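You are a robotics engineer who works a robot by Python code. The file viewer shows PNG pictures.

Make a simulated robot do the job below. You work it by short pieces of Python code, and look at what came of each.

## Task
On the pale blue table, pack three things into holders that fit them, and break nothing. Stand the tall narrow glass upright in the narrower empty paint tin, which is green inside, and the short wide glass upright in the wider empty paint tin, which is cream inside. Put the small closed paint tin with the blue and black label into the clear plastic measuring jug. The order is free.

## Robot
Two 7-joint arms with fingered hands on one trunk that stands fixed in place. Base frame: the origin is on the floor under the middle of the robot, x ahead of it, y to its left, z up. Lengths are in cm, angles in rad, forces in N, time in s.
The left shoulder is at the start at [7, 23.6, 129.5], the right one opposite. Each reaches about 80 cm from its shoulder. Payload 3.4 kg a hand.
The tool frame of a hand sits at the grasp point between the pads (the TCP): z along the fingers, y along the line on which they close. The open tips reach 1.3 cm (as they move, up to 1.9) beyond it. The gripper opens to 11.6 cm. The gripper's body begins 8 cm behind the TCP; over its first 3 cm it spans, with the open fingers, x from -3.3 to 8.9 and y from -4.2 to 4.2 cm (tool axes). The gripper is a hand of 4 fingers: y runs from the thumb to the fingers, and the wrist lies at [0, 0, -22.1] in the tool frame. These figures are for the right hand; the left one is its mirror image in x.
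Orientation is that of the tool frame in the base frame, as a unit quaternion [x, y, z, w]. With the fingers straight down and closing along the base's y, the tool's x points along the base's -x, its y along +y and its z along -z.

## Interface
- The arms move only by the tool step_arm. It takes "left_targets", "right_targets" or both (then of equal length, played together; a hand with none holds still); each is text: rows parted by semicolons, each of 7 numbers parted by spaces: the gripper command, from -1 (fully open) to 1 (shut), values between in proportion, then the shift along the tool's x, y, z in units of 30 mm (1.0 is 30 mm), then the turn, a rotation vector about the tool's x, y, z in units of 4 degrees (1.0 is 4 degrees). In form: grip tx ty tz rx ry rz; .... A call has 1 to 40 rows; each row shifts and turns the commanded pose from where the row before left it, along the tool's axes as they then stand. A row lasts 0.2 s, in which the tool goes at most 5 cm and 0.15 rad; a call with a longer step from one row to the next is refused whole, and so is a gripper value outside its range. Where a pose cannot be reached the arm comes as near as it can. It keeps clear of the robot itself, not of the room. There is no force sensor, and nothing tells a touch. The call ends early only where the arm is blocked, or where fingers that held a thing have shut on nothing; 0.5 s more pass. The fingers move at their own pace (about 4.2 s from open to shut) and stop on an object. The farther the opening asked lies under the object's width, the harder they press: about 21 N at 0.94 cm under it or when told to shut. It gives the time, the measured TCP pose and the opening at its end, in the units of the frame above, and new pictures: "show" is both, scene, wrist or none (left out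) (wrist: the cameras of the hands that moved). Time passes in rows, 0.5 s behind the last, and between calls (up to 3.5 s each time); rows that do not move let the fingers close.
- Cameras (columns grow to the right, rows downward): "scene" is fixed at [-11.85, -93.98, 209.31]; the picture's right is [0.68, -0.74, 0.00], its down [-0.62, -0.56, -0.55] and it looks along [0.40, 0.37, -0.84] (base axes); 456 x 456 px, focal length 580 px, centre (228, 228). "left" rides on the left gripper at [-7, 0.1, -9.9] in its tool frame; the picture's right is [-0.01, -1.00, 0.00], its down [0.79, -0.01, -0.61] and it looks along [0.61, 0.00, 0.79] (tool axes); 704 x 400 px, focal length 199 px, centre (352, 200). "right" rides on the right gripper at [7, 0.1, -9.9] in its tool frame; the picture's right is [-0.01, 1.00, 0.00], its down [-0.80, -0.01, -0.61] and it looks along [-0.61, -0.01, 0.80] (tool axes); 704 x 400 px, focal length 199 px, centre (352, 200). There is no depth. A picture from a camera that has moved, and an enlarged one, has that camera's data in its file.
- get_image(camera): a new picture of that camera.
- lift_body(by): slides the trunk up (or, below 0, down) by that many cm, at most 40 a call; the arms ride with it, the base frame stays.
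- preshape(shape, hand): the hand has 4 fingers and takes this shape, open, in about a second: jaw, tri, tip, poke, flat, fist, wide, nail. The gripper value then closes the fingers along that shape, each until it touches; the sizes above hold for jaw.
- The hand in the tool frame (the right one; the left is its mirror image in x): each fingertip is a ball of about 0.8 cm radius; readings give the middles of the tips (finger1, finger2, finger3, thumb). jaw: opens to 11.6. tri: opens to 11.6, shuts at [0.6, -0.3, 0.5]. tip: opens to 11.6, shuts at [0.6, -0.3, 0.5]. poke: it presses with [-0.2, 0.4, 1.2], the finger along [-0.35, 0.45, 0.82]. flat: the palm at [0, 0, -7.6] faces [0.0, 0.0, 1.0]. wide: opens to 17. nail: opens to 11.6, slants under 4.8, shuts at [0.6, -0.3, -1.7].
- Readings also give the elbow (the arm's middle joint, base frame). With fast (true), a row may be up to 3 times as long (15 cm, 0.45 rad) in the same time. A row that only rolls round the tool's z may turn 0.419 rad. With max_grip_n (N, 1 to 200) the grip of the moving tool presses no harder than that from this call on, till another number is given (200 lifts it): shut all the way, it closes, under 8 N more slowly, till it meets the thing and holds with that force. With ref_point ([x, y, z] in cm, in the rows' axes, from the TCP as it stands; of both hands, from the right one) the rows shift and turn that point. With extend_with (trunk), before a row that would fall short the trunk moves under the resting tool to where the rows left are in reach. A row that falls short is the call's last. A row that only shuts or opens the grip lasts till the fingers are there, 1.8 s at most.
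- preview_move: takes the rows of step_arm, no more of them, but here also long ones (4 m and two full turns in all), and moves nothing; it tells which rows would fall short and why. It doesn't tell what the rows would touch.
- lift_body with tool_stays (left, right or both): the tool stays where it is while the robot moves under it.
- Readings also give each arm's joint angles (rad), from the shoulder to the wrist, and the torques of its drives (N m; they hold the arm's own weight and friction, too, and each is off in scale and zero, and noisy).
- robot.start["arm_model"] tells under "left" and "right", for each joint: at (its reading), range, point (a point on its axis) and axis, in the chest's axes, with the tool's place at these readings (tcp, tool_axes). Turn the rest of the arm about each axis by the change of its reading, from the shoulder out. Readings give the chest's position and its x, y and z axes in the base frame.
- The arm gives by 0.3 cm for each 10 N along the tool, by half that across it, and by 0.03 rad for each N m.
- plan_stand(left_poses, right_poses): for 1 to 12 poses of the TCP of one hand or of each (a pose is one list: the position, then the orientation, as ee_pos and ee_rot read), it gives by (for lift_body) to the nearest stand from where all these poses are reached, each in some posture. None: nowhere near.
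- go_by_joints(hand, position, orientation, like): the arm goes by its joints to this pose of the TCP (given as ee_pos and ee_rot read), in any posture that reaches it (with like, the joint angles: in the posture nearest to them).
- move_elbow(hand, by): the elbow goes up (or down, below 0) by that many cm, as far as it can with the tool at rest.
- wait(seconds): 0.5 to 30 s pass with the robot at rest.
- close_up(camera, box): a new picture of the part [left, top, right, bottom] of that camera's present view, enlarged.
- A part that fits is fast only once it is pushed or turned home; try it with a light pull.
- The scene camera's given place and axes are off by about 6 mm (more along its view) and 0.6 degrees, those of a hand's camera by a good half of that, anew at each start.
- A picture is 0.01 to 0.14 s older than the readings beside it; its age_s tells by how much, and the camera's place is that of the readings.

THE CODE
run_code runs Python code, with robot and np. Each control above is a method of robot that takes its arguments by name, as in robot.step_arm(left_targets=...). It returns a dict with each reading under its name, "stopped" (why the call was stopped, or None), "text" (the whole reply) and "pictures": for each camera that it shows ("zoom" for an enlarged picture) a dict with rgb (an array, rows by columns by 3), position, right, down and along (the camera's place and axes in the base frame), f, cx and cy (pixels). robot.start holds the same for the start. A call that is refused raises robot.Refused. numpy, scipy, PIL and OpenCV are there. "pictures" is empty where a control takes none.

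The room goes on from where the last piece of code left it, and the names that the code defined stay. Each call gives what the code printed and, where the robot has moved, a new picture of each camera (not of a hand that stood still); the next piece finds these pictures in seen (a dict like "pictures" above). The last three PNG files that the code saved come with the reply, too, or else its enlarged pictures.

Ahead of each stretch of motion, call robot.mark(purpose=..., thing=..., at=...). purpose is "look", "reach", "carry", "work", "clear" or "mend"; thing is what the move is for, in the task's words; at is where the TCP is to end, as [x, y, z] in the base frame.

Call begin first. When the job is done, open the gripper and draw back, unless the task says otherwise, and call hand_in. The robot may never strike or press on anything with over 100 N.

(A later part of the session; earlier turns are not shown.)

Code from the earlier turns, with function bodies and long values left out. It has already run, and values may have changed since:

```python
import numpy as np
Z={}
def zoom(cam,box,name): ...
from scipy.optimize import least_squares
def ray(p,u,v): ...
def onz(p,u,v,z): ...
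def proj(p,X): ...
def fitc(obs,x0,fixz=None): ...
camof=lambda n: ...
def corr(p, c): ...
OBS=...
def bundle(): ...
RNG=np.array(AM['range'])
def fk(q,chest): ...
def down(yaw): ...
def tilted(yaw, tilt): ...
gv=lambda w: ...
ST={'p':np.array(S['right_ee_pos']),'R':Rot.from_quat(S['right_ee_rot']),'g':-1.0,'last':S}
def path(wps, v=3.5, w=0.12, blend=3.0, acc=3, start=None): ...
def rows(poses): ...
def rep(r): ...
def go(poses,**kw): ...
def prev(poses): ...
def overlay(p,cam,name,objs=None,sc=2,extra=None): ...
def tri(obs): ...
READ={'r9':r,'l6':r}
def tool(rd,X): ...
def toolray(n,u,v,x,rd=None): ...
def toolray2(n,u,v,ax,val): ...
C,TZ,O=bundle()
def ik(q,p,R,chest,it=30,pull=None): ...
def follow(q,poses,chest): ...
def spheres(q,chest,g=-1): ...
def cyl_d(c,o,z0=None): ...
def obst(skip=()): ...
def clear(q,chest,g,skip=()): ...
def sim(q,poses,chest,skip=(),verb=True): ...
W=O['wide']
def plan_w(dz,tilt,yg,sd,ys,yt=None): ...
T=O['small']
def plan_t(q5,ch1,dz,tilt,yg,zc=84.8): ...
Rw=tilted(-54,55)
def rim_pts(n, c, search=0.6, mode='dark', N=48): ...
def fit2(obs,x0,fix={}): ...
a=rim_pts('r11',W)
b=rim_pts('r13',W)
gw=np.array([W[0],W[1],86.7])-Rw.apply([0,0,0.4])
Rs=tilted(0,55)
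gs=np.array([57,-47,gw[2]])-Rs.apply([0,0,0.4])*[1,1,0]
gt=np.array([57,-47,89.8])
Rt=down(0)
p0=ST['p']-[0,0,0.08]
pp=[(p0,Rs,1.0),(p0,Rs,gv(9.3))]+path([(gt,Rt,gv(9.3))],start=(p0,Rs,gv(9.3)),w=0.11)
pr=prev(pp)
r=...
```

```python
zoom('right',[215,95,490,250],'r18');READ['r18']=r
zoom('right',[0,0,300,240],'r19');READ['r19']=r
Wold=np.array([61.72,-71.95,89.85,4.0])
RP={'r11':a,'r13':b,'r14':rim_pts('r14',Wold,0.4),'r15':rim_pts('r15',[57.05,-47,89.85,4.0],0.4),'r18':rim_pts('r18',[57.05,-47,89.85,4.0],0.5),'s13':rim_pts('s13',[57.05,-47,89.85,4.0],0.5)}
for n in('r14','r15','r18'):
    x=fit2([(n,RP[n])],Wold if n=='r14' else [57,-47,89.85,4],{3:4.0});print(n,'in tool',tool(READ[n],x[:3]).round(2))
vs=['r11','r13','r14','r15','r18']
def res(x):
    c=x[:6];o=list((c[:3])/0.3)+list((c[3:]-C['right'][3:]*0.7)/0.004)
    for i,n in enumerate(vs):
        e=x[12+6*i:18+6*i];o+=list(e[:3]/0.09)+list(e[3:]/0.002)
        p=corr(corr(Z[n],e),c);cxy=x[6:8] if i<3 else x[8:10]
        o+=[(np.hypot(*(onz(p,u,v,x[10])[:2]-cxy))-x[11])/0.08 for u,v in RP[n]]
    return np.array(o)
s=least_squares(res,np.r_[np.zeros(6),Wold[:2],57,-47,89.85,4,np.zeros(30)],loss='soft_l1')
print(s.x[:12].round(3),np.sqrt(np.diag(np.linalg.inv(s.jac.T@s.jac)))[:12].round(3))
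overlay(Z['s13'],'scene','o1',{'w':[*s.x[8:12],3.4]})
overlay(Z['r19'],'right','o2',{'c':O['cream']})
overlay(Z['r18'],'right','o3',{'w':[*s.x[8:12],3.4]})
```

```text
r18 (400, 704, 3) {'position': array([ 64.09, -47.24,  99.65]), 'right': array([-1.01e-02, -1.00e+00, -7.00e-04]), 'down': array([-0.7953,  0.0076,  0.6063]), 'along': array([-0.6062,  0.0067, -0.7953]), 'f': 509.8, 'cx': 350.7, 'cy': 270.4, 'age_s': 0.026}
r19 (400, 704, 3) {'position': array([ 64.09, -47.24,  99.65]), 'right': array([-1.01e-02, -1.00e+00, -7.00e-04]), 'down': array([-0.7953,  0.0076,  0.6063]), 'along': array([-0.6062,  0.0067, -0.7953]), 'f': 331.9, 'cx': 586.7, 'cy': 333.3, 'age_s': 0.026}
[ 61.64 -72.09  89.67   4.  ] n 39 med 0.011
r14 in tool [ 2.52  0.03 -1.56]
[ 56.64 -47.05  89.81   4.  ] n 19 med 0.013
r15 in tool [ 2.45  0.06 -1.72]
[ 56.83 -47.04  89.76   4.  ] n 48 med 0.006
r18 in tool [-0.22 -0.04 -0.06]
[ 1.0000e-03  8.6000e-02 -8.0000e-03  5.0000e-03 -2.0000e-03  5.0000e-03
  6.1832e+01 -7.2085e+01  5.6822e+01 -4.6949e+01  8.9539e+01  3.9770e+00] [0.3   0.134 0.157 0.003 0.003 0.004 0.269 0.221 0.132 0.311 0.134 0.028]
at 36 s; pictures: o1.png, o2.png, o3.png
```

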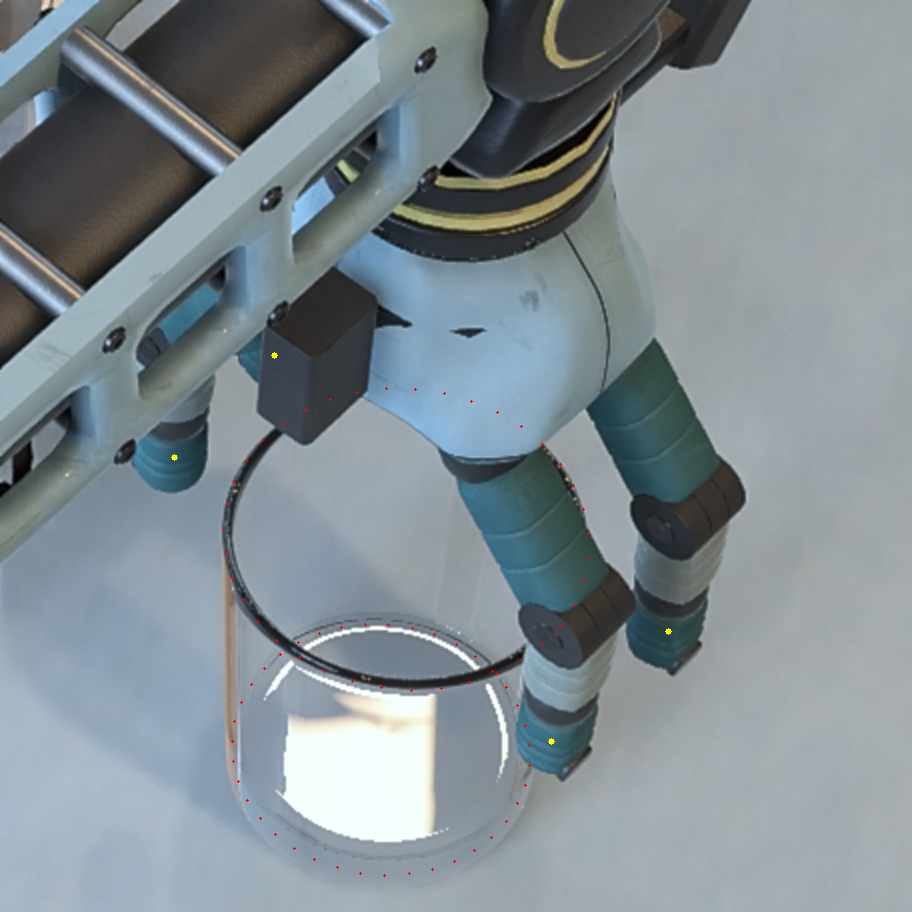

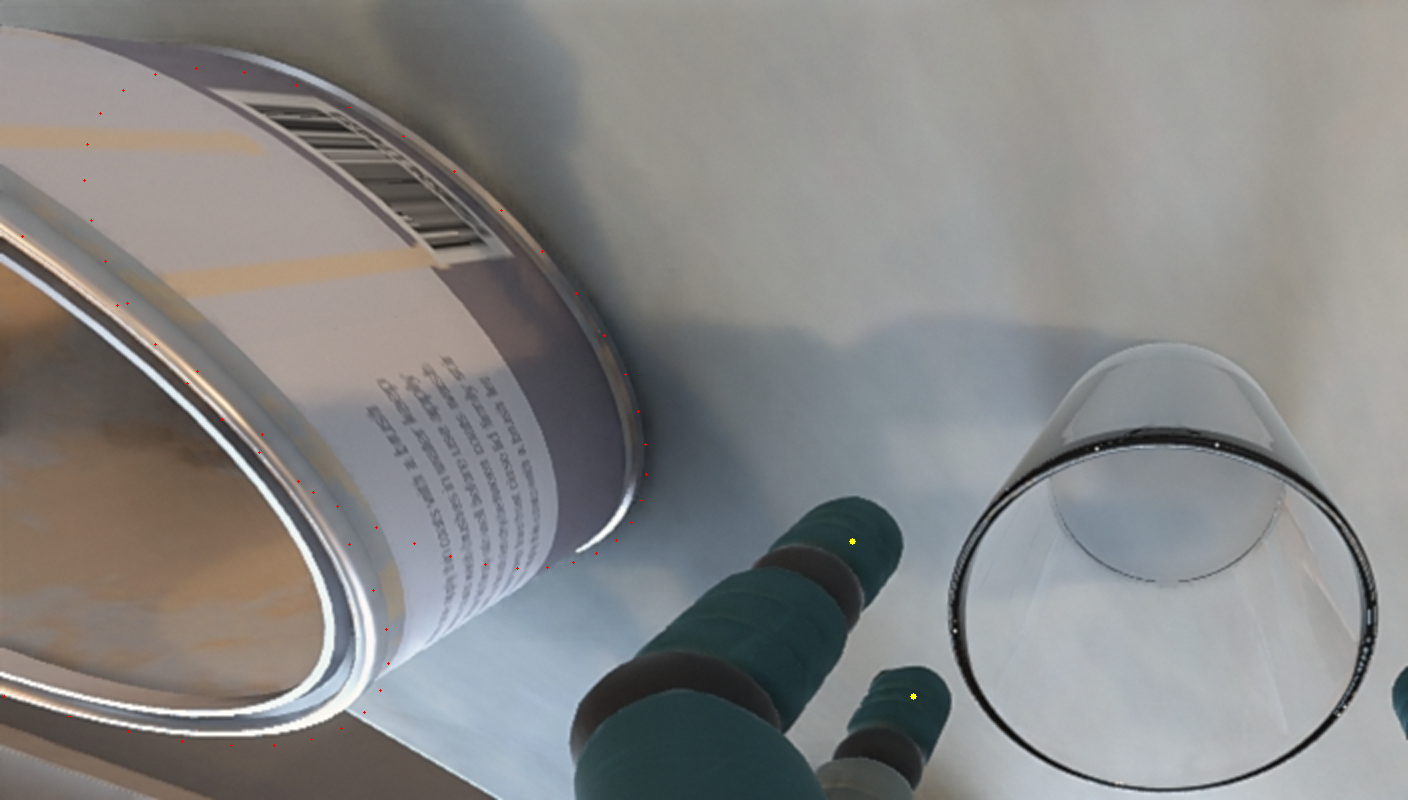

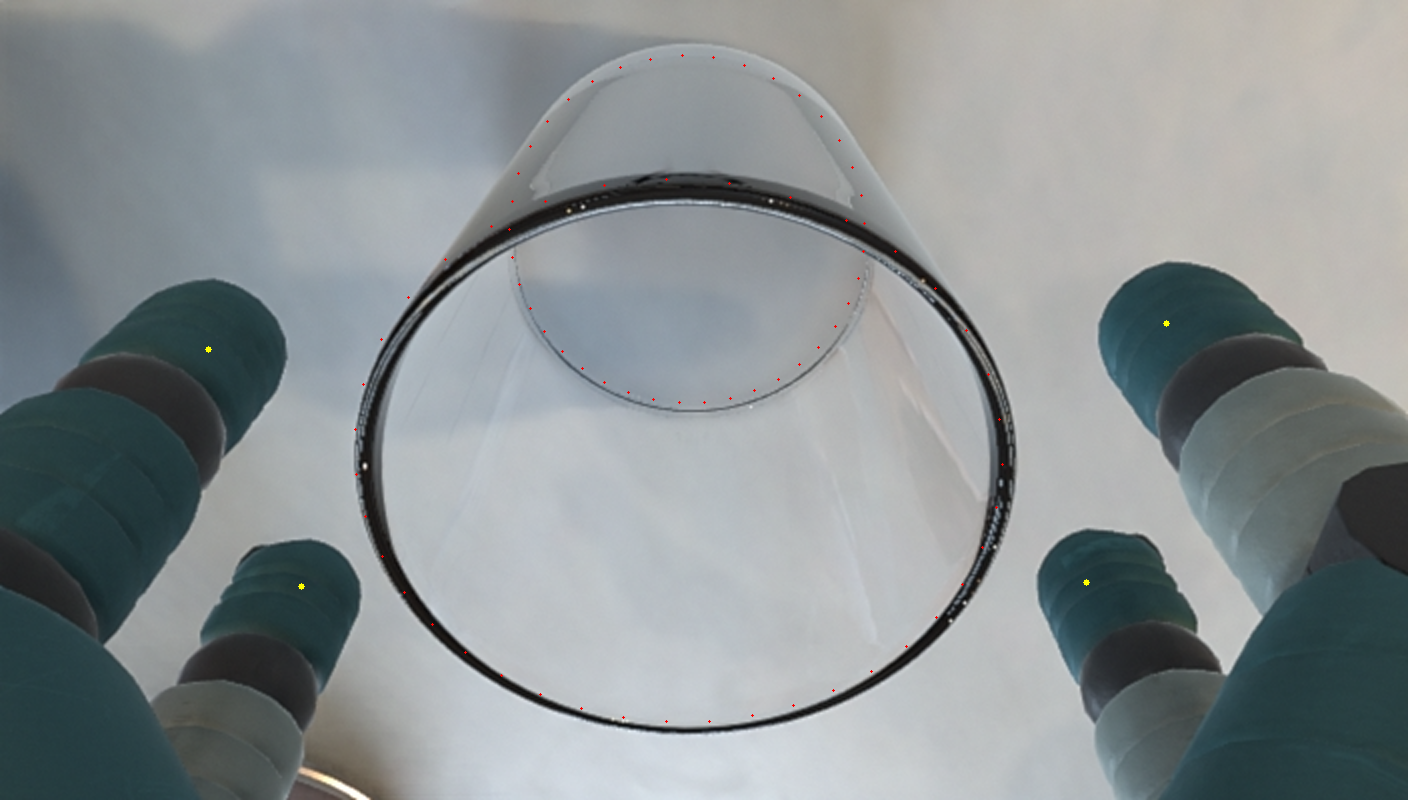

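```python
Cold=dict(C);C2=s.x[:6].copy()
c_out=[('r19',[(0,351),(60,363),(120,368),(165,360),(185,340)]),('r16',[(0,43),(70,31),(130,38),(170,59),(187,77)])]
c_in=[('r19',[(0,130),(50,165),(100,208),(140,255),(165,305),(155,342),(110,356),(50,352)]),('r16',[(0,291),(60,262),(110,219),(148,165),(166,110),(150,70),(110,49),(70,44)])]
for c_ in (Cold['right'],C2,(Cold['right']+C2)/2):
    C['right']=c_;print('--')
    x=fit2([('r18',RP['r18'])],[57,-47,89.85,4],{3:3.985});print('tool',tool(READ['r18'],x[:3]).round(2))
    fit2(c_in[:1],[60.2,-26.4,89,5.4],{3:5.42});fit2(c_in[1:],[60.2,-26.4,89,5.4],{3:5.4});fit2(c_in,[60.2,-26.4,89,5.4])
    fit2(c_out+[OBS['cream']['top'][2]],[60.2,-26.4,89,6.1])
```

```text
--
[ 56.86 -47.04  89.79   3.98] n 48 med 0.006
tool [-0.19 -0.04 -0.09]
[ 60.47 -26.52  89.28   5.42] n 8 med 0.029
[ 59.97 -26.59  89.23   5.4 ] n 8 med 0.026
[ 60.33 -25.83  88.88   5.54] n 16 med 0.028
[ 60.21 -26.34  89.06   6.15] n 18 med 0.029
--
[ 56.79 -46.95  89.51   3.98] n 48 med 0.006
tool [-0.26 -0.13  0.19]
[ 60.37 -26.48  88.99   5.42] n 8 med 0.026
[ 60.38 -26.19  88.74   5.4 ] n 8 med 0.023
[ 60.29 -26.36  88.85   5.36] n 16 med 0.027
[ 60.34 -26.21  88.8    6.17] n 18 med 0.025
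--
[ 56.82 -46.99  89.65   3.98] n 48 med 0.006
tool [-0.23 -0.09  0.05]
[ 60.42 -26.5   89.14   5.42] n 8 med 0.028
[ 60.23 -26.31  88.94   5.4 ] n 8 med 0.03
[ 60.31 -26.1   88.86   5.45] n 16 med 0.019
[ 60.28 -26.28  88.95   6.15] n 18 med 0.033
at 36 s; pictures: none, as the robot has not moved
```

```python
O['cream'][:3]=[60.28,-26.3,89.05]
gt=ST['p']+[-0.05,0.06,-0.2]
pp=[(gt,Rt,gv(8.6)),(gt,Rt,1.0),(gt,Rt,1.0)]
r=go(pp,max_grip_n=10)
zoom('right',[215,95,490,250],'r20');READ['r20']=r
zoom('scene',[245,185,310,250],'s14')
```

```text
t 38.4 stopped None pos [56.83, -46.93, 89.45] err [-0.12  0.01 -0.15] [0. 0. 0.] w 6.31 
 q [1.286, 0.853, -1.038, 0.874, -1.918, 1.682, -1.62] tau [11.33, 2.48, 3.32, 1.62, -0.09, 0.15, -0.01] 
 elbow [26.44, -42.78, 109.47] chest [0.29, -0.11, 113.52] 
 tips [[1.87, 3.98, 0.51], [-1.97, 4.07, 0.44], [-1.9, -4.01, 0.51], [1.96, -3.92, 0.51]]
r20 (400, 704, 3) {'position': array([ 63.9 , -47.03,  99.43]), 'right': array([-0.0079, -1.    , -0.0018]), 'down': array([-0.7947,  0.0052,  0.607 ]), 'along': array([-0.607 ,  0.0062, -0.7947]), 'f': 509.8, 'cx': 350.7, 'cy': 270.4, 'age_s': 0.032}
s14 (456, 456, 3) {'position': array([-11.85, -93.98, 209.31]), 'right': array([ 0.6754, -0.7374,  0.    ]), 'down': array([-0.6163, -0.5645, -0.5491]), 'along': array([ 0.4049,  0.3708, -0.8358]), 'f': 4071.5, 'cx': -119.3, 'cy': 301.7, 'age_s': 0.045}
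at 38 s; pictures: scene, right, r20.png, s14.png
```

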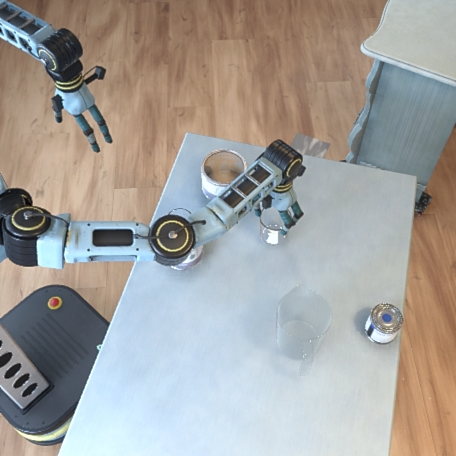

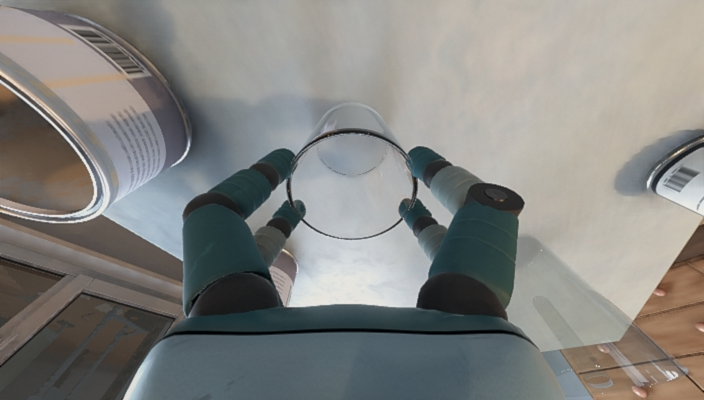

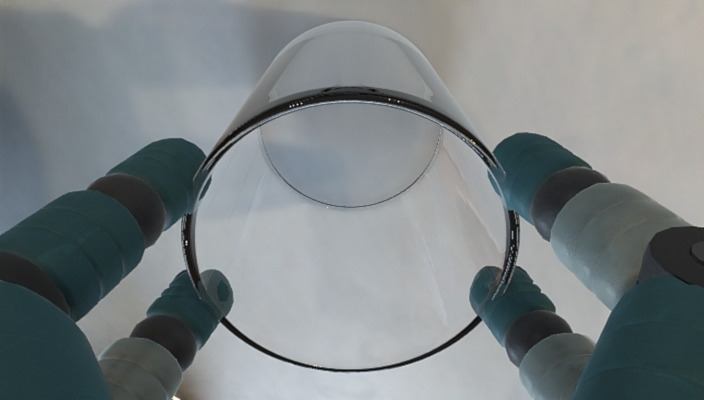

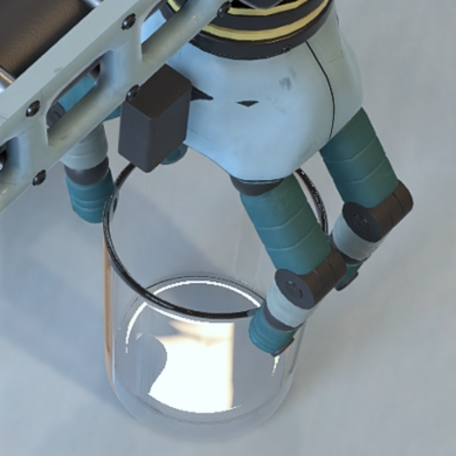

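```python
cr=O['cream'];Rc=down(5);ZG=gt[2]
robot.mark(purpose='carry',thing='short wide glass',at=[cr[0],cr[1],ZG+0.2])
pp=[(gt+[0,0,0.2],Rt,1.0)]+path([(gt+[0,0,10.6],Rt,1),([cr[0],cr[1],ZG+10.0],Rc,1)],start=(gt+[0,0,0.2],Rt,1.0),v=2.4,blend=3,acc=4)
print([(round(p_[2]-ZG+TZ-89.1,1),round(np.hypot(*(p_[:2]-cr[:2]))-10.1,1)) for p_,_,_ in pp])
sim(r['right_joint angles'],pp,r['chest position'],skip=['wide'])
pr=prev(pp)
if 'every row is in reach' in pr['text']:
    r=go(pp)
    zoom('right',[215,55,490,250],'r21');READ['r21']=r
    zoom('scene',[175,110,275,210],'s15');READ['s15']=r
```

```text
[(np.float64(-8.0), np.float64(10.8)), (np.float64(-7.5), np.float64(10.8)), (np.float64(-6.5), np.float64(10.8)), (np.float64(-5.1), np.float64(10.8)), (np.float64(-3.1), np.float64(10.8)), (np.float64(-0.7), np.float64(10.8)), (np.float64(1.2), np.float64(10.4)), (np.float64(2.2), np.float64(9.0)), (np.float64(2.3), np.float64(6.7)), (np.float64(2.3), np.float64(4.3)), (np.float64(2.2), np.float64(1.9)), (np.float64(2.1), np.float64(-0.5)), (np.float64(2.0), np.float64(-2.9)), (np.float64(2.0), np.float64(-5.3)), (np.float64(1.9), np.float64(-7.2)), (np.float64(1.9), np.float64(-8.7)), (np.float64(1.9), np.float64(-9.6)), (np.float64(1.8), np.float64(-10.1))]
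18 rows; maxerr 0.00 maxdq 0.06 q [ 1.48  0.5  -1.05  0.95 -1.93  1.91 -1.28] elbow [ 32.3 -34.4 112.7] {'table': (7.4, 'tip')}
18 every row is in reach
right fingertips at the last pose, as now bent (base frame): [[62.4, -30.1, 99.1], [58.7, -30.5, 99.2], [58.0, -22.5, 99.1], [61.7, -22.2, 99.1]]
t 42.5 stopped None pos [60.21, -26.34, 99.65] err [-0.07 -0.04  0.05] [ 0.006  0.002 -0.003] w 6.28 
 q [1.489, 0.517, -1.07, 0.983, -1.895, 1.904, -1.26] tau [13.74, 0.4, 3.83, 1.54, -0.03, 0.12, -0.09] 
 elbow [31.88, -34.89, 112.79] chest [0.41, -0.16, 113.46] 
 tips [[1.87, 3.98, 0.51], [-1.97, 4.07, 0.44], [-1.9, -4.01, 0.51], [1.96, -3.92, 0.51]]
r21 (400, 704, 3) {'position': array([ 67.31, -25.89, 109.45]), 'right': array([ 0.0727, -0.9973, -0.0059]), 'down': array([-0.7905, -0.0612,  0.6095]), 'along': array([-0.6082, -0.0397, -0.7928]), 'f': 408.5, 'cx': 351.0, 'cy': 297.4, 'age_s': 0.033}
s15 (456, 456, 3) {'position': array([-11.85, -93.98, 209.31]), 'right': array([ 0.6754, -0.7374,  0.    ]), 'down': array([-0.6163, -0.5645, -0.5491]), 'along': array([ 0.4049,  0.3708, -0.8358]), 'f': 2646.5, 'cx': 241.7, 'cy': 538.1, 'age_s': 0.047}
at 42 s; pictures: scene, right, r21.png, s15.png
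```

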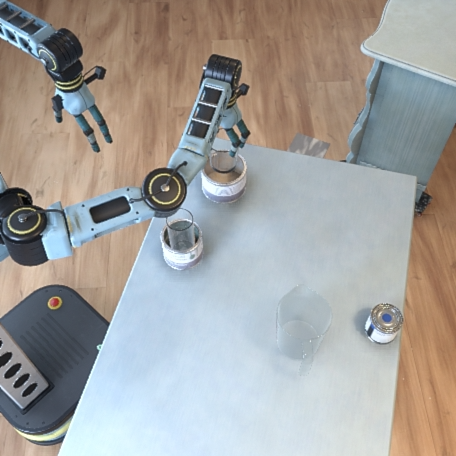

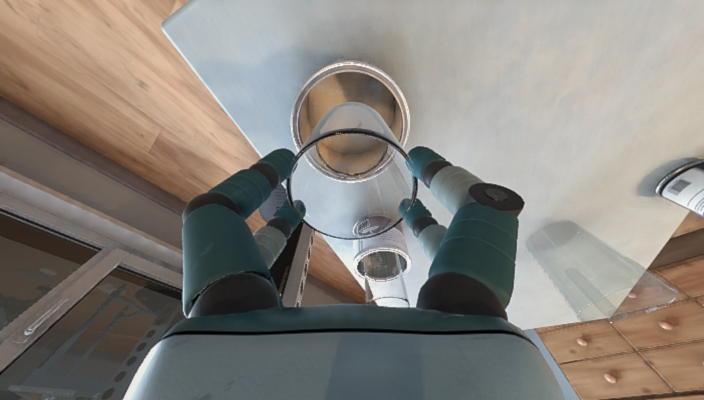

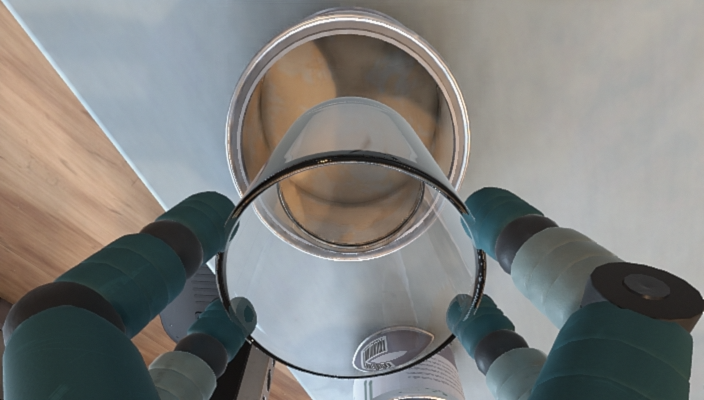

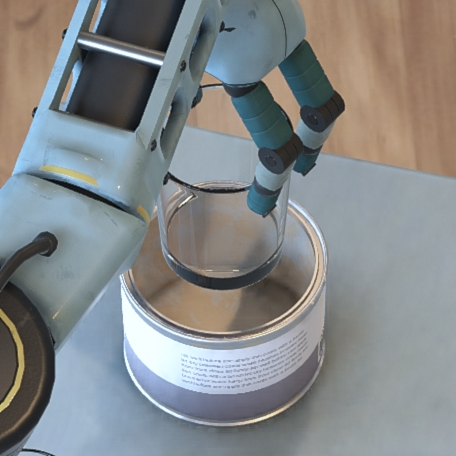

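```python
x=fit2([('r21',[(225,138),(471,137),(348,262),(348,15),(262,50),(434,49)])],[60.3,-26.3,89,6.15],{3:6.15})
xg=fit2([('r21',rim_pts('r21',[60.2,-26.3,99.8,3.985],0.4))],[60.3,-26.3,99.8,4],{3:3.985});print('glass in tool',tool(r,xg[:3]).round(2),'tin in tool',tool(r,x[:3]).round(2))
d=(x-xg)[:2];print(d)
if np.hypot(*d)<0.6:
    tgt=np.array([cr[0]+0.7*d[0],cr[1]+0.7*d[1],ZG+1.3])
    pp=path([(tgt,Rc,1)],v=1.6,acc=3)
    sim(r['right_joint angles'],pp,r['chest position'],skip=['wide'])
    r=go(pp)
    zoom('right',[215,85,490,280],'r22');READ['r22']=r
    zoom('scene',[185,130,265,210],'s16');READ['s16']=r
```

```text
[ 60.25 -26.18  88.8    6.15] n 6 med 0.016
[ 60.1  -26.36  99.77   3.98] n 38 med 0.017
glass in tool [-0.11  0.01 -0.12] tin in tool [ 0.07 -0.09 10.85]
[0.14767422 0.18646586]
9 rows; maxerr 0.00 maxdq 0.03 q [ 1.33  0.54 -1.11  1.01 -1.93  1.74 -1.26] elbow [ 31.6 -35.3 108.9] {'tall': (6.2, 'elbow'), 'cream': (0.3, 'tip'), 'table': (8.5, 'tip')}
t 44.6 stopped None pos [60.38, -26.05, 91.0] err [-0.    0.12  0.1 ] [ 0.006  0.004 -0.003] w 6.28 
 q [1.337, 0.541, -1.11, 1.025, -1.918, 1.744, -1.246] tau [12.83, 0.97, 4.1, 1.8, -0.11, 0.05, -0.17] 
 elbow [31.15, -35.61, 108.59] chest [0.41, -0.17, 113.46] 
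 tips [[1.87, 3.98, 0.51], [-1.97, 4.07, 0.44], [-1.9, -4.01, 0.51], [1.96, -3.92, 0.51]]
r22 (400, 704, 3) {'position': array([ 67.39, -25.63, 100.87]), 'right': array([ 0.0738, -0.9972, -0.0045]), 'down': array([-0.7901, -0.0612,  0.61  ]), 'along': array([-0.6085, -0.0415, -0.7924]), 'f': 408.5, 'cx': 351.0, 'cy': 235.9, 'age_s': 0.026}
s16 (456, 456, 3) {'position': array([-11.85, -93.98, 209.31]), 'right': array([ 0.6754, -0.7374,  0.    ]), 'down': array([-0.6163, -0.5645, -0.5491]), 'along': array([ 0.4049,  0.3708, -0.8358]), 'f': 3308.1, 'cx': 245.1, 'cy': 558.6, 'age_s': 0.039}
at 45 s; pictures: scene, right, r22.png, s16.png
```

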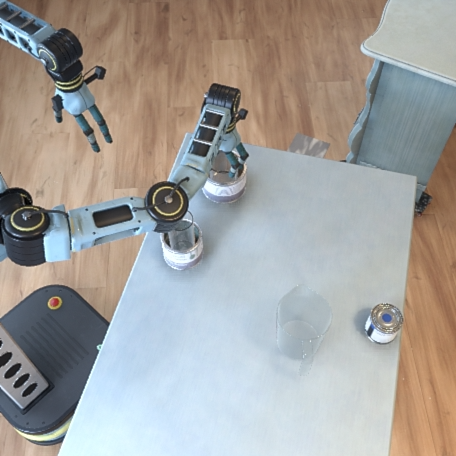

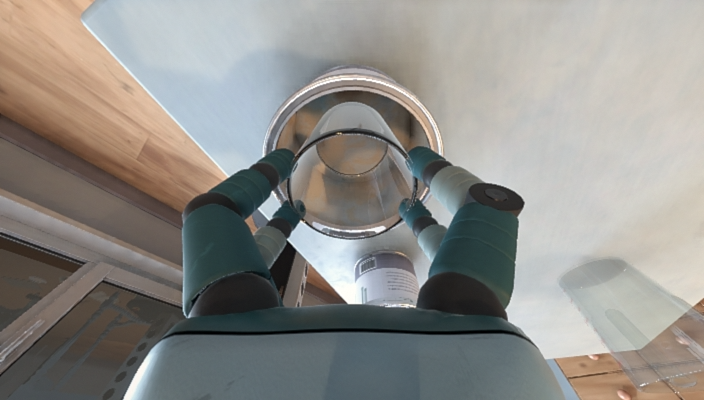

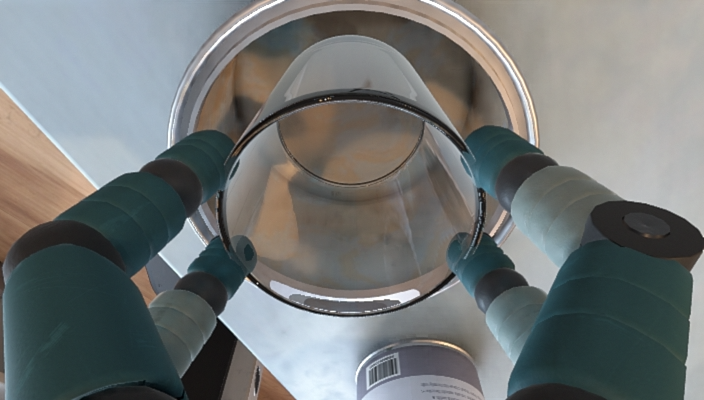

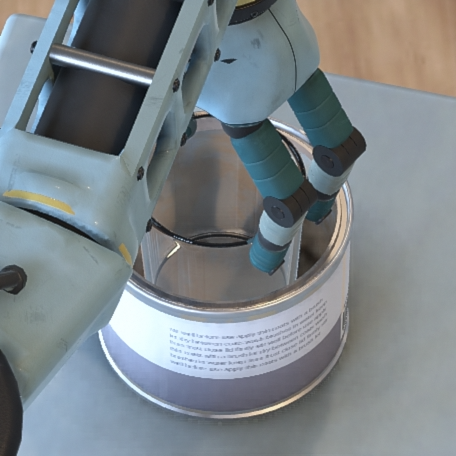

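```python
p0=ST['p']+[0,-0.06,0]
pp=[(np.array([p0[0],p0[1],ZG+d]),Rc,1.0) for d in(1.1,0.85,0.6,0.4,0.25,0.12)]
r=go(pp)
zoom('right',[215,85,490,280],'r23');READ['r23']=r
zoom('scene',[185,130,265,210],'s17')
for n in('r22','r23'):
    rd=READ[n];xg=fit2([(n,rim_pts(n,[*(np.array(rd['right_ee_pos'])+[-0.1,0,0.12]),3.985],0.4))],[60.3,-26.3,90,4],{3:3.985});print(tool(rd,xg[:3]).round(3))
```

```text
t 45.8 stopped None pos [60.3, -26.25, 89.85] err [-0.08 -0.02  0.13] [ 0.006  0.002 -0.003] w 6.28 
 q [1.316, 0.548, -1.115, 1.035, -1.922, 1.723, -1.244] tau [11.78, 1.87, 3.74, 1.82, -0.08, 0.07, -0.01] 
 elbow [31.24, -35.66, 108.47] chest [0.4, -0.17, 113.46] 
 tips [[1.87, 3.98, 0.51], [-1.97, 4.07, 0.44], [-1.9, -4.01, 0.51], [1.96, -3.92, 0.51]]
r23 (400, 704, 3) {'position': array([ 67.27, -25.75,  99.71]), 'right': array([ 0.0755, -0.9971, -0.0046]), 'down': array([-0.7916, -0.0627,  0.6079]), 'along': array([-0.6064, -0.0421, -0.794 ]), 'f': 408.5, 'cx': 351.0, 'cy': 235.9, 'age_s': 0.038}
s17 (456, 456, 3) {'position': array([-11.85, -93.98, 209.31]), 'right': array([ 0.6754, -0.7374,  0.    ]), 'down': array([-0.6163, -0.5645, -0.5491]), 'along': array([ 0.4049,  0.3708, -0.8358]), 'f': 3308.1, 'cx': 245.1, 'cy': 558.6, 'age_s': 0.051}
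[ 60.18 -26.14  91.19   3.98] n 36 med 0.016
[-0.21   0.067 -0.188]
[ 60.07 -26.26  90.     3.98] n 36 med 0.021
[-0.228 -0.007 -0.154]
at 46 s; pictures: scene, right, r23.png, s17.png
```

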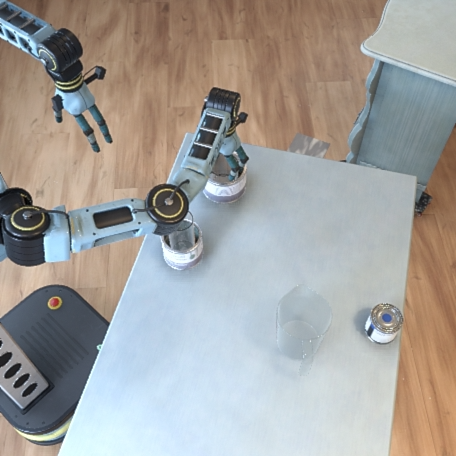

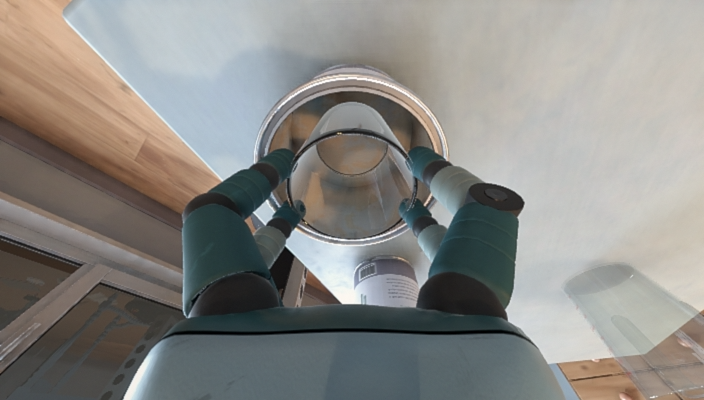

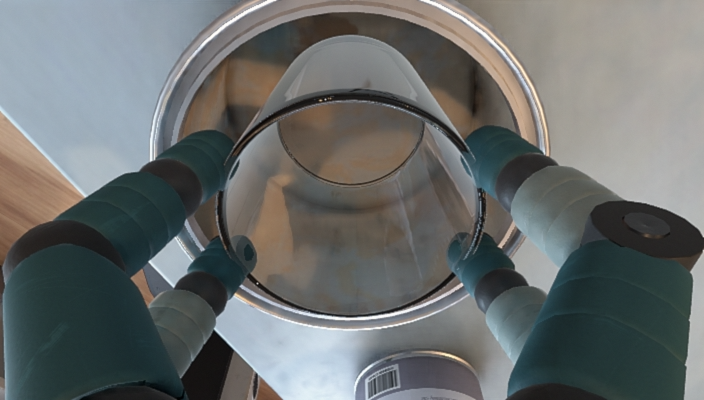

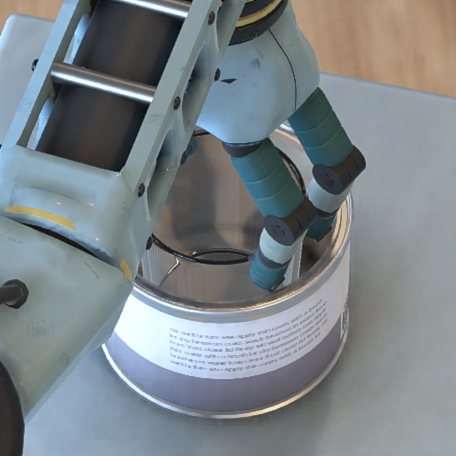

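```python
st=[('r11',[(520,53),(428,125),(618,140),(530,222),(460,70),(590,85),(452,190),(595,197)]),('r13',[(535,32),(442,100),(662,135),(570,199)]),('r14',[(540,35),(449,100),(685,155),(600,222)])]
x=fit2(st,T[:4]);fit2(st+OBS['small']['top'][:1],T[:4])
fit2([('r11',[(480,273),(398,200),(425,250)]),('r13',[(388,225),(420,276),(460,294)])],[53.6,-82.6,81,3.75],{3:x[3]})
T[:4]=x;T[4]=x[3];O['wide'][:3]=[60.25,-26.25,90.0]
chn=np.array(r['chest position']);qn=np.array(r['right_joint angles'])
def swivels(q,p,R,chest):
    q,e=ik(q,p,R,chest,100)
    if e>0.05:return []
    out=[q]
    for sg in(1,-1):
        qq=q.copy();last=None
        for i in range(14):
            t,Rt_,pts,axs=fk(qq,chest);J=np.concatenate([np.cross(axs,(t-pts)/100),axs],1).T
            n=np.linalg.svd(J)[2][-1];n*=sg*np.sign(n[2]) if last is None else np.sign(n@last);last=n
            qq,e=ik(qq+0.3*n,p,R,chest)
            if e>0.05 or (np.minimum(qq-RNG[:,0],RNG[:,1]-qq)<0.05).any():break
            out.append(qq)
    return out
for tilt,yg,cz in((65,-72,97),(65,-75,96),(68,-76,96),(68,-79,95),(62,-72,96),(70,-80,94)):
    R_=tilted(yg,tilt);g_=np.array([T[0],T[1],84.8])-R_.apply([0,0,0.5]);ch_=np.array([0.3,-0.2,cz])
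    wr=g_-R_.apply([0,0,22.14]);print(tilt,yg,cz,'wrist',wr.round(1),np.linalg.norm(wr-fk(qn,ch_)[2][1]).round(2))
    L=sorted(swivels([1.3,1.0,-1.6,0.6,-2.2,0.9,-0.5],g_,R_,ch_),key=lambda q:q[2])
    for q_ in L[::2]:
        c_=clear(q_,ch_,gv(9.6),['small']);print('   ',q_.round(2),fk(q_,ch_)[2][3].round(0),{k:v for k,v in c_.items() if v[0]<6})
```

```text
[ 53.77 -82.57  87.6    3.68] n 16 med 0.017
[ 53.77 -82.6   87.55   3.7 ] n 24 med 0.019
[ 53.76 -82.58  81.05   3.68] n 6 med 0.017
65 -72 97 wrist [ 47.4 -63.1  94.4] 56.52
    [ 1.85  1.05 -2.36  0.65 -2.19  0.74 -0.17] [ 22. -46.  99.] {'jug': (-0.5, 'fore'), 'spout': (-1.3, 'fore'), 'table': (1.1, 'tip')}
    [ 1.65  1.11 -1.88  0.65 -2.44  0.81 -0.27] [ 22. -47.  97.] {'jug': (-0.6, 'fore'), 'spout': (-1.4, 'fore'), 'table': (1.1, 'tip')}
    [ 1.42  1.11 -1.38  0.65 -2.66  0.87 -0.37] [ 22. -47.  95.] {'jug': (-0.6, 'fore'), 'spout': (-1.3, 'fore'), 'table': (1.1, 'tip')}
65 -75 96 wrist [ 48.5 -62.8  94.4] 57.01
    [ 1.82  0.99 -2.36  0.57 -2.13  0.78 -0.2 ] [ 24. -45.  98.] {'jug': (0.4, 'fore'), 'spout': (-0.5, 'fore'), 'table': (1.1, 'tip')}
    [ 1.65  1.05 -1.88  0.57 -2.42  0.85 -0.28] [ 23. -46.  96.] {'jug': (0.3, 'fore'), 'spout': (-0.6, 'fore'), 'table': (1.1, 'tip')}
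    [ 1.46  1.05 -1.38  0.57 -2.68  0.9  -0.38] [ 23. -46.  95.] {'jug': (0.3, 'fore'), 'spout': (-0.6, 'fore'), 'table': (1.1, 'tip')}
68 -76 96 wrist [ 48.7 -62.2  93.3] 56.85
    [ 1.82  0.99 -2.38  0.6  -2.22  0.79 -0.08] [ 24. -45.  98.] {'jug': (1.0, 'fore'), 'spout': (0.1, 'fore'), 'table': (1.1, 'tip')}
    [ 1.64  1.05 -1.9   0.6  -2.49  0.86 -0.18] [ 23. -46.  96.] {'jug': (0.8, 'fore'), 'spout': (0.0, 'fore'), 'table': (1.1, 'tip')}
    [ 1.44  1.06 -1.41  0.6  -2.75  0.91 -0.28] [ 23. -46.  94.] {'jug': (0.8, 'fore'), 'spout': (0.0, 'fore'), 'table': (1.1, 'tip')}
68 -79 95 wrist [ 49.8 -62.   93.3] 57.44
    [ 1.77  0.92 -2.37  0.47 -2.14  0.82 -0.13] [ 25. -44.  97.] {'jug': (1.9, 'fore'), 'spout': (1.0, 'fore'), 'table': (1.1, 'tip')}
    [ 1.64  0.97 -1.9   0.47 -2.46  0.88 -0.21] [ 25. -45.  95.] {'jug': (1.7, 'fore'), 'spout': (0.9, 'fore'), 'table': (1.1, 'tip')}
    [ 1.48  0.98 -1.41  0.47 -2.76  0.93 -0.3 ] [ 25. -45.  94.] {'green': (5.9, 'elbow'), 'jug': (1.7, 'fore'), 'spout': (0.9, 'fore'), 'table': (1.1, 'tip')}
62 -72 96 wrist [ 47.6 -63.6  95.4] 56.93
    [ 1.85  1.03 -2.33  0.58 -2.06  0.76 -0.32] [ 23. -46.  99.] {'jug': (-0.7, 'fore'), 'spout': (-1.6, 'fore'), 'table': (1.2, 'tip')}
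    [ 1.67  1.08 -1.85  0.58 -2.34  0.83 -0.4 ] [ 22. -46.  97.] {'jug': (-0.9, 'fore'), 'spout': (-1.6, 'fore'), 'table': (1.2, 'tip')}
    [ 1.47  1.08 -1.36  0.58 -2.59  0.89 -0.49] [ 22. -46.  95.] {'jug': (-0.9, 'fore'), 'spout': (-1.7, 'fore'), 'table': (1.2, 'tip')}
70 -80 94 wrist [ 50.1 -61.6  92.5] 57.43
    [ 1.78  0.91 -2.38  0.48 -2.18  0.84 -0.1 ] [ 25. -44.  96.] {'green': (5.9, 'elbow'), 'tall': (5.9, 'elbow'), 'jug': (2.4, 'fore'), 'spout': (1.5, 'fore'), 'table': (1.0, 'box')}
    [ 1.64  0.96 -1.9   0.48 -2.5   0.9  -0.17] [ 25. -44.  94.] {'green': (5.8, 'elbow'), 'jug': (2.2, 'fore'), 'spout': (1.4, 'fore'), 'table': (1.0, 'box')}
    [ 1.49  0.97 -1.42  0.47 -2.8   0.94 -0.26] [ 25. -45.  93.] {'green': (5.4, 'elbow'), 'jug': (2.2, 'fore'), 'spout': (1.4, 'fore'), 'table': (1.0, 'box')}
at 46 s; pictures: none, as the robot has not moved
```

```python
DZ=17.5;Rk=tilted(-79,68);gk=np.array([T[0],T[1],84.75])-Rk.apply([0,0,0.65])
p0=np.array([ST['p'][0],ST['p'][1],ZG])
rel=[(p0,Rc,1.0),(p0,Rc,gv(7.1)),(p0+[0,0,0.15],Rc,gv(7.4)),(p0+[0,0,0.6],Rc,gv(7.8)),(p0+[0,0,1.4],Rc,gv(8.2)),(p0+[0,0,2.3],Rc,gv(8.6)),(p0+[0,0,3],Rc,gv(9.0))]
prek=gk+[0,0,7]
A=path([(p0+[0,-3,8],down(0),gv(10)),(prek+[0,0,DZ],Rk,gv(10.4))],start=rel[-1],v=4,w=0.13)
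q1=sim(qn,rel+A,chn,skip=['cream','wide']);ch2=chn-[0,0,DZ]
print(clear(q1,ch2,gv(10.4)))
B=path([(gk,Rk,gv(9.8))],start=(prek,Rk,gv(10.4)),v=2)
q2=sim(q1,B,ch2)
pr=prev(rel+A+[(p_+[0,0,DZ],R_,g) for p_,R_,g in B])
ch3=ch2+[0,0,3]
for sd,ys,via,yv in (((54,-52),0,(58,-68),-48),((54,-53),-5,(58,-68),-50),((53,-53),5,(58,-68),-48)):
    print(sd,ys)
    Rs2=tilted(ys,68);gs2=np.array([*sd,gk[2]])
    q3=sim(q2,path([([*via,gk[2]+3],tilted(yv,68),0),(gs2+[0,0,3],Rs2,0),(gs2,Rs2,0)],start=(gk+[0,0,3],Rk,0),v=2.6,w=0.1,blend=2.5),ch3,skip=['small'])
    gt2=np.array([*sd,87.4])
    q4=sim(q3,path([(gt2,down(ys-10),-.6)],start=(gs2,Rs2,-.6),w=0.11),ch3,skip=['small'])
    J=O['jug'];ch4=ch3+[0,0,16]
    q5=sim(q4,path([([J[0],J[1],103.4],down(-45),0),([J[0],J[1],93],down(-45),0)],start=(gt2+[0,0,16],down(ys-10),0)),ch4,skip=['small'])
```

```text
26 rows; maxerr 0.00 maxdq 0.17 q [ 1.57  0.97 -1.27  0.48 -2.84  1.   -0.46] elbow [ 24.8 -44.6 114.3] {'tall': (5.8, 'elbow'), 'table': (7.2, 'tip')}
{'green': (7.2, 'elbow'), 'tall': (6.8, 'elbow'), 'cream': (26.9, 'fore'), 'wide': (28.7, 'fore'), 'small': (2.4, 'tip'), 'jug': (2.4, 'hand'), 'spout': (2.3, 'fore'), 'handle': (13.3, 'knuckle'), 'table': (8.1, 'tip')}
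7 rows; maxerr 0.00 maxdq 0.04 q [ 1.41  0.99 -1.28  0.5  -2.84  0.94 -0.29] elbow [ 24.4 -44.9  94. ] {'green': (6.3, 'elbow'), 'tall': (6.9, 'elbow'), 'small': (1.1, 'tip'), 'jug': (1.6, 'fore'), 'spout': (0.7, 'fore'), 'table': (1.1, 'tip')}
33 every row is in reach
right fingertips at the last pose, as now bent (base frame): [[49.9, -83.9, 104.0], [49.5, -82.4, 100.5], [57.5, -81.0, 100.5], [57.7, -82.4, 104.0]]
(54, -52) 0
19 rows; maxerr 0.00 maxdq 0.22 q [ 1.    1.82 -1.28  1.86 -2.02  0.11 -1.05] elbow [  4.2 -50.7 101.9] {'green': (8.8, 'elbow'), 'tall': (8.6, 'elbow'), 'jug': (1.7, 'fore'), 'spout': (0.9, 'fore'), 'table': (1.1, 'tip')}
14 rows; maxerr 0.00 maxdq 0.23 q [ 1.49  0.85 -0.83  0.75 -2.14  1.97 -1.64] elbow [ 26.8 -42.8  99.3] {'green': (6.7, 'elbow'), 'tall': (4.5, 'elbow'), 'jug': (7.4, 'hand'), 'spout': (7.9, 'hand'), 'table': (1.2, 'tip')}
13 rows; maxerr 0.00 maxdq 0.16 q [ 1.04  1.31 -0.73  0.75 -1.9   1.69 -1.43] elbow [ 15.9 -49.5 112.3] {'jug': (-2.4, 'tip'), 'spout': (-0.8, 'tip'), 'handle': (3.3, 'knuckle')}
(54, -53) -5
18 rows; maxerr 0.00 maxdq 0.16 q [ 1.16  1.81 -1.4   1.88 -2.42  0.21 -0.65] elbow [  4.  -50.8 100.9] {'green': (8.7, 'elbow'), 'tall': (8.6, 'elbow'), 'jug': (1.7, 'fore'), 'spout': (0.9, 'fore'), 'table': (1.1, 'tip')}
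14 rows; maxerr 0.00 maxdq 0.21 q [ 1.54  0.85 -0.92  0.68 -2.1   1.93 -1.59] elbow [ 26.9 -42.7 100.1] {'green': (7.3, 'elbow'), 'tall': (4.6, 'elbow'), 'jug': (7.8, 'hand'), 'spout': (7.9, 'hand'), 'table': (1.2, 'tip')}
13 rows; maxerr 0.00 maxdq 0.15 q [ 1.11  1.33 -0.85  0.75 -1.84  1.67 -1.42] elbow [ 15.8 -49.6 112.8] {'jug': (-2.4, 'tip'), 'spout': (-0.8, 'tip'), 'handle': (3.3, 'knuckle')}
(53, -53) 5
19 rows; maxerr 0.00 maxdq 0.53 q [ 1.3   1.83 -1.53  1.79 -0.9   0.2  -2.26] elbow [  3.1 -50.7 100.2] {'green': (8.8, 'elbow'), 'tall': (8.7, 'elbow'), 'jug': (1.7, 'fore'), 'spout': (0.9, 'fore'), 'table': (1.1, 'tip')}
14 rows; maxerr 0.00 maxdq 0.21 q [ 1.51  0.92 -0.92  0.79 -2.05  1.95 -1.72] elbow [ 25.7 -43.9  99.5] {'green': (7.9, 'elbow'), 'tall': (6.0, 'elbow'), 'jug': (5.1, 'hand'), 'spout': (5.9, 'hand'), 'table': (1.2, 'tip')}
13 rows; maxerr 0.00 maxdq 0.14 q [ 1.11  1.33 -0.86  0.75 -1.84  1.67 -1.42] elbow [ 15.8 -49.6 112.8] {'jug': (-2.4, 'tip'), 'spout': (-0.8, 'tip'), 'handle': (3.3, 'knuckle')}
at 46 s; pictures: scene
```

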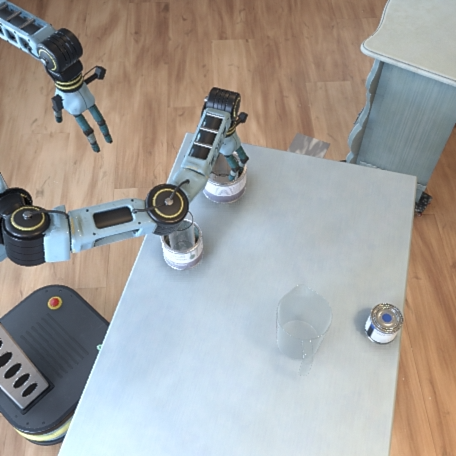

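```python
robot.mark(purpose='clear',thing='short wide glass',at=list(rel[-1][0]))
r=go(rel)
zoom('right',[215,60,490,255],'r24');READ['r24']=r
xg=fit2([('r24',rim_pts('r24',[60.2,-26.25,89.9,3.985],0.5))],[60.3,-26.3,90,4],{3:3.985})
zoom('scene',[185,130,265,210],'s18')
```

```text
t 49.2 stopped None pos [60.36, -26.24, 92.55] err [-0.02 -0.01 -0.05] [ 0.006  0.002 -0.003] w 9.13 
 q [1.365, 0.545, -1.108, 1.025, -1.908, 1.772, -1.25] tau [12.16, 0.97, 3.52, 1.44, -0.06, 0.12, -0.1] 
 elbow [31.31, -35.73, 109.79] chest [0.37, -0.16, 113.46] 
 tips [[1.9, 5.29, 0.5], [-1.93, 5.51, 0.33], [-1.89, -5.36, 0.52], [1.83, -5.33, 0.4]]
r24 (400, 704, 3) {'position': array([ 67.36, -25.87, 102.47]), 'right': array([ 0.0722, -0.9973, -0.0068]), 'down': array([-0.7922, -0.0614,  0.6072]), 'along': array([-0.606 , -0.0385, -0.7946]), 'f': 408.5, 'cx': 351.0, 'cy': 287.2, 'age_s': 0.025}
[ 60.12 -26.33  90.     3.98] n 48 med 0.01
s18 (456, 456, 3) {'position': array([-11.85, -93.98, 209.31]), 'right': array([ 0.6754, -0.7374,  0.    ]), 'down': array([-0.6163, -0.5645, -0.5491]), 'along': array([ 0.4049,  0.3708, -0.8358]), 'f': 3308.1, 'cx': 245.1, 'cy': 558.6, 'age_s': 0.038}
at 49 s; pictures: scene, right, r24.png, s18.png
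```

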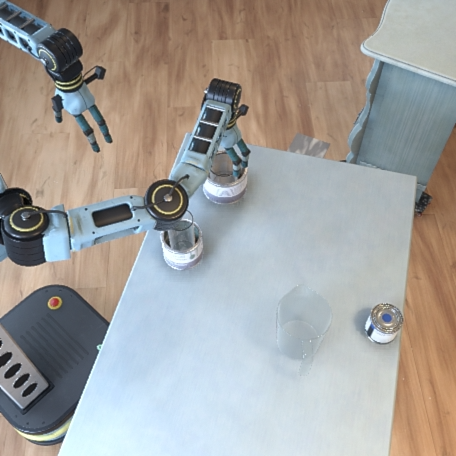

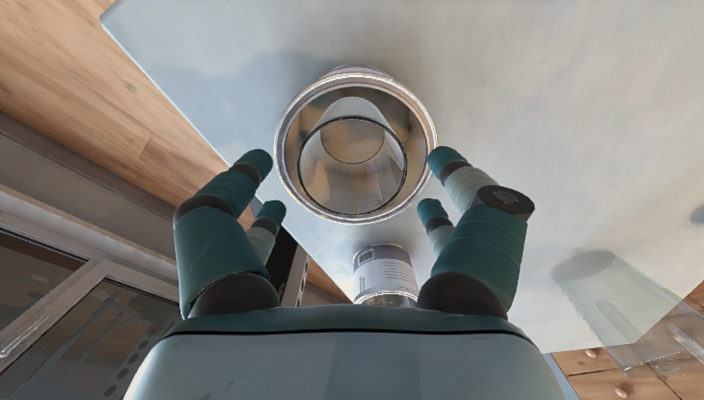

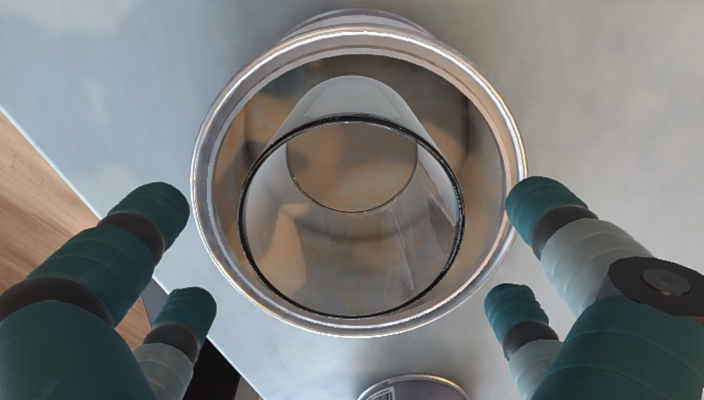

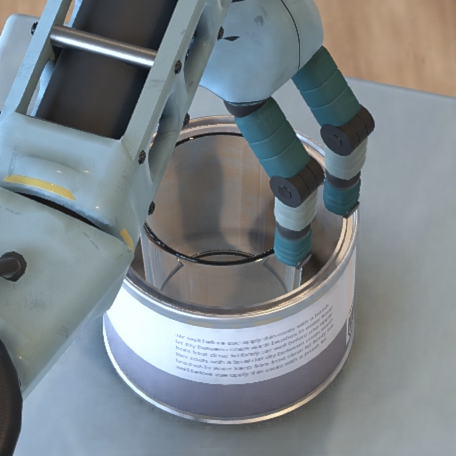

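```python
robot.mark(purpose='reach',thing='small closed paint tin',at=list(gk))
A=path([(ST['p']+[0,-3,5],down(0),gv(10)),(prek+[0,0,DZ],Rk,gv(10.4))],v=4,w=0.13)
sim(r['right_joint angles'],A,r['chest position'])
pr=prev(A)
if 'every row is in reach' in pr['text']:
    r=go(A)
    _,_,pts,axs=fk(r['right_joint angles'],r['chest position']);print(pts[5])
    print(clear(r['right_joint angles'],np.array(r['chest position'])-[0,0,DZ],ST['g']))
    overlay(robot.get_image(camera='scene')['pictures']['scene'],'scene','o2',extra=pts)
    overlay(robot.get_image(camera='right')['pictures']['right'],'right','o1')
```

```text
19 rows; maxerr 0.00 maxdq 0.17 q [ 1.57  0.97 -1.27  0.47 -2.84  0.99 -0.46] elbow [ 24.9 -44.6 114.4] {'tall': (7.3, 'elbow'), 'cream': (2.8, 'tip'), 'wide': (2.1, 'tip')}
19 every row is in reach
right fingertips at the last pose, as now bent (base frame): [[48.6, -84.2, 111.0], [48.2, -82.7, 107.5], [58.8, -80.7, 107.5], [59.0, -82.1, 110.9]]
t 53.7 stopped None pos [53.88, -82.08, 109.46] err [ 0.22 -0.1  -0.03] [-0.     0.002  0.006] w 10.43 
 q [1.592, 0.997, -1.339, 0.522, -2.798, 1.012, -0.435] tau [8.57, 0.68, 1.31, 0.73, -0.69, -0.12, -0.06] 
 elbow [24.12, -44.96, 114.49] chest [0.34, -0.23, 113.54] 
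 tips [[1.94, 6.02, 0.41], [-1.84, 5.99, 0.42], [-1.91, -6.01, 0.45], [1.77, -6.02, 0.54]]
[ 49.62550039 -61.67243225 118.02114633]
{'green': (7.9, 'elbow'), 'tall': (7.4, 'elbow'), 'cream': (27.2, 'fore'), 'wide': (28.9, 'fore'), 'small': (2.6, 'tip'), 'jug': (2.4, 'hand'), 'spout': (2.4, 'fore'), 'handle': (13.2, 'knuckle'), 'table': (8.4, 'tip')}
at 54 s; pictures: scene, right, o2.png, o1.png
```

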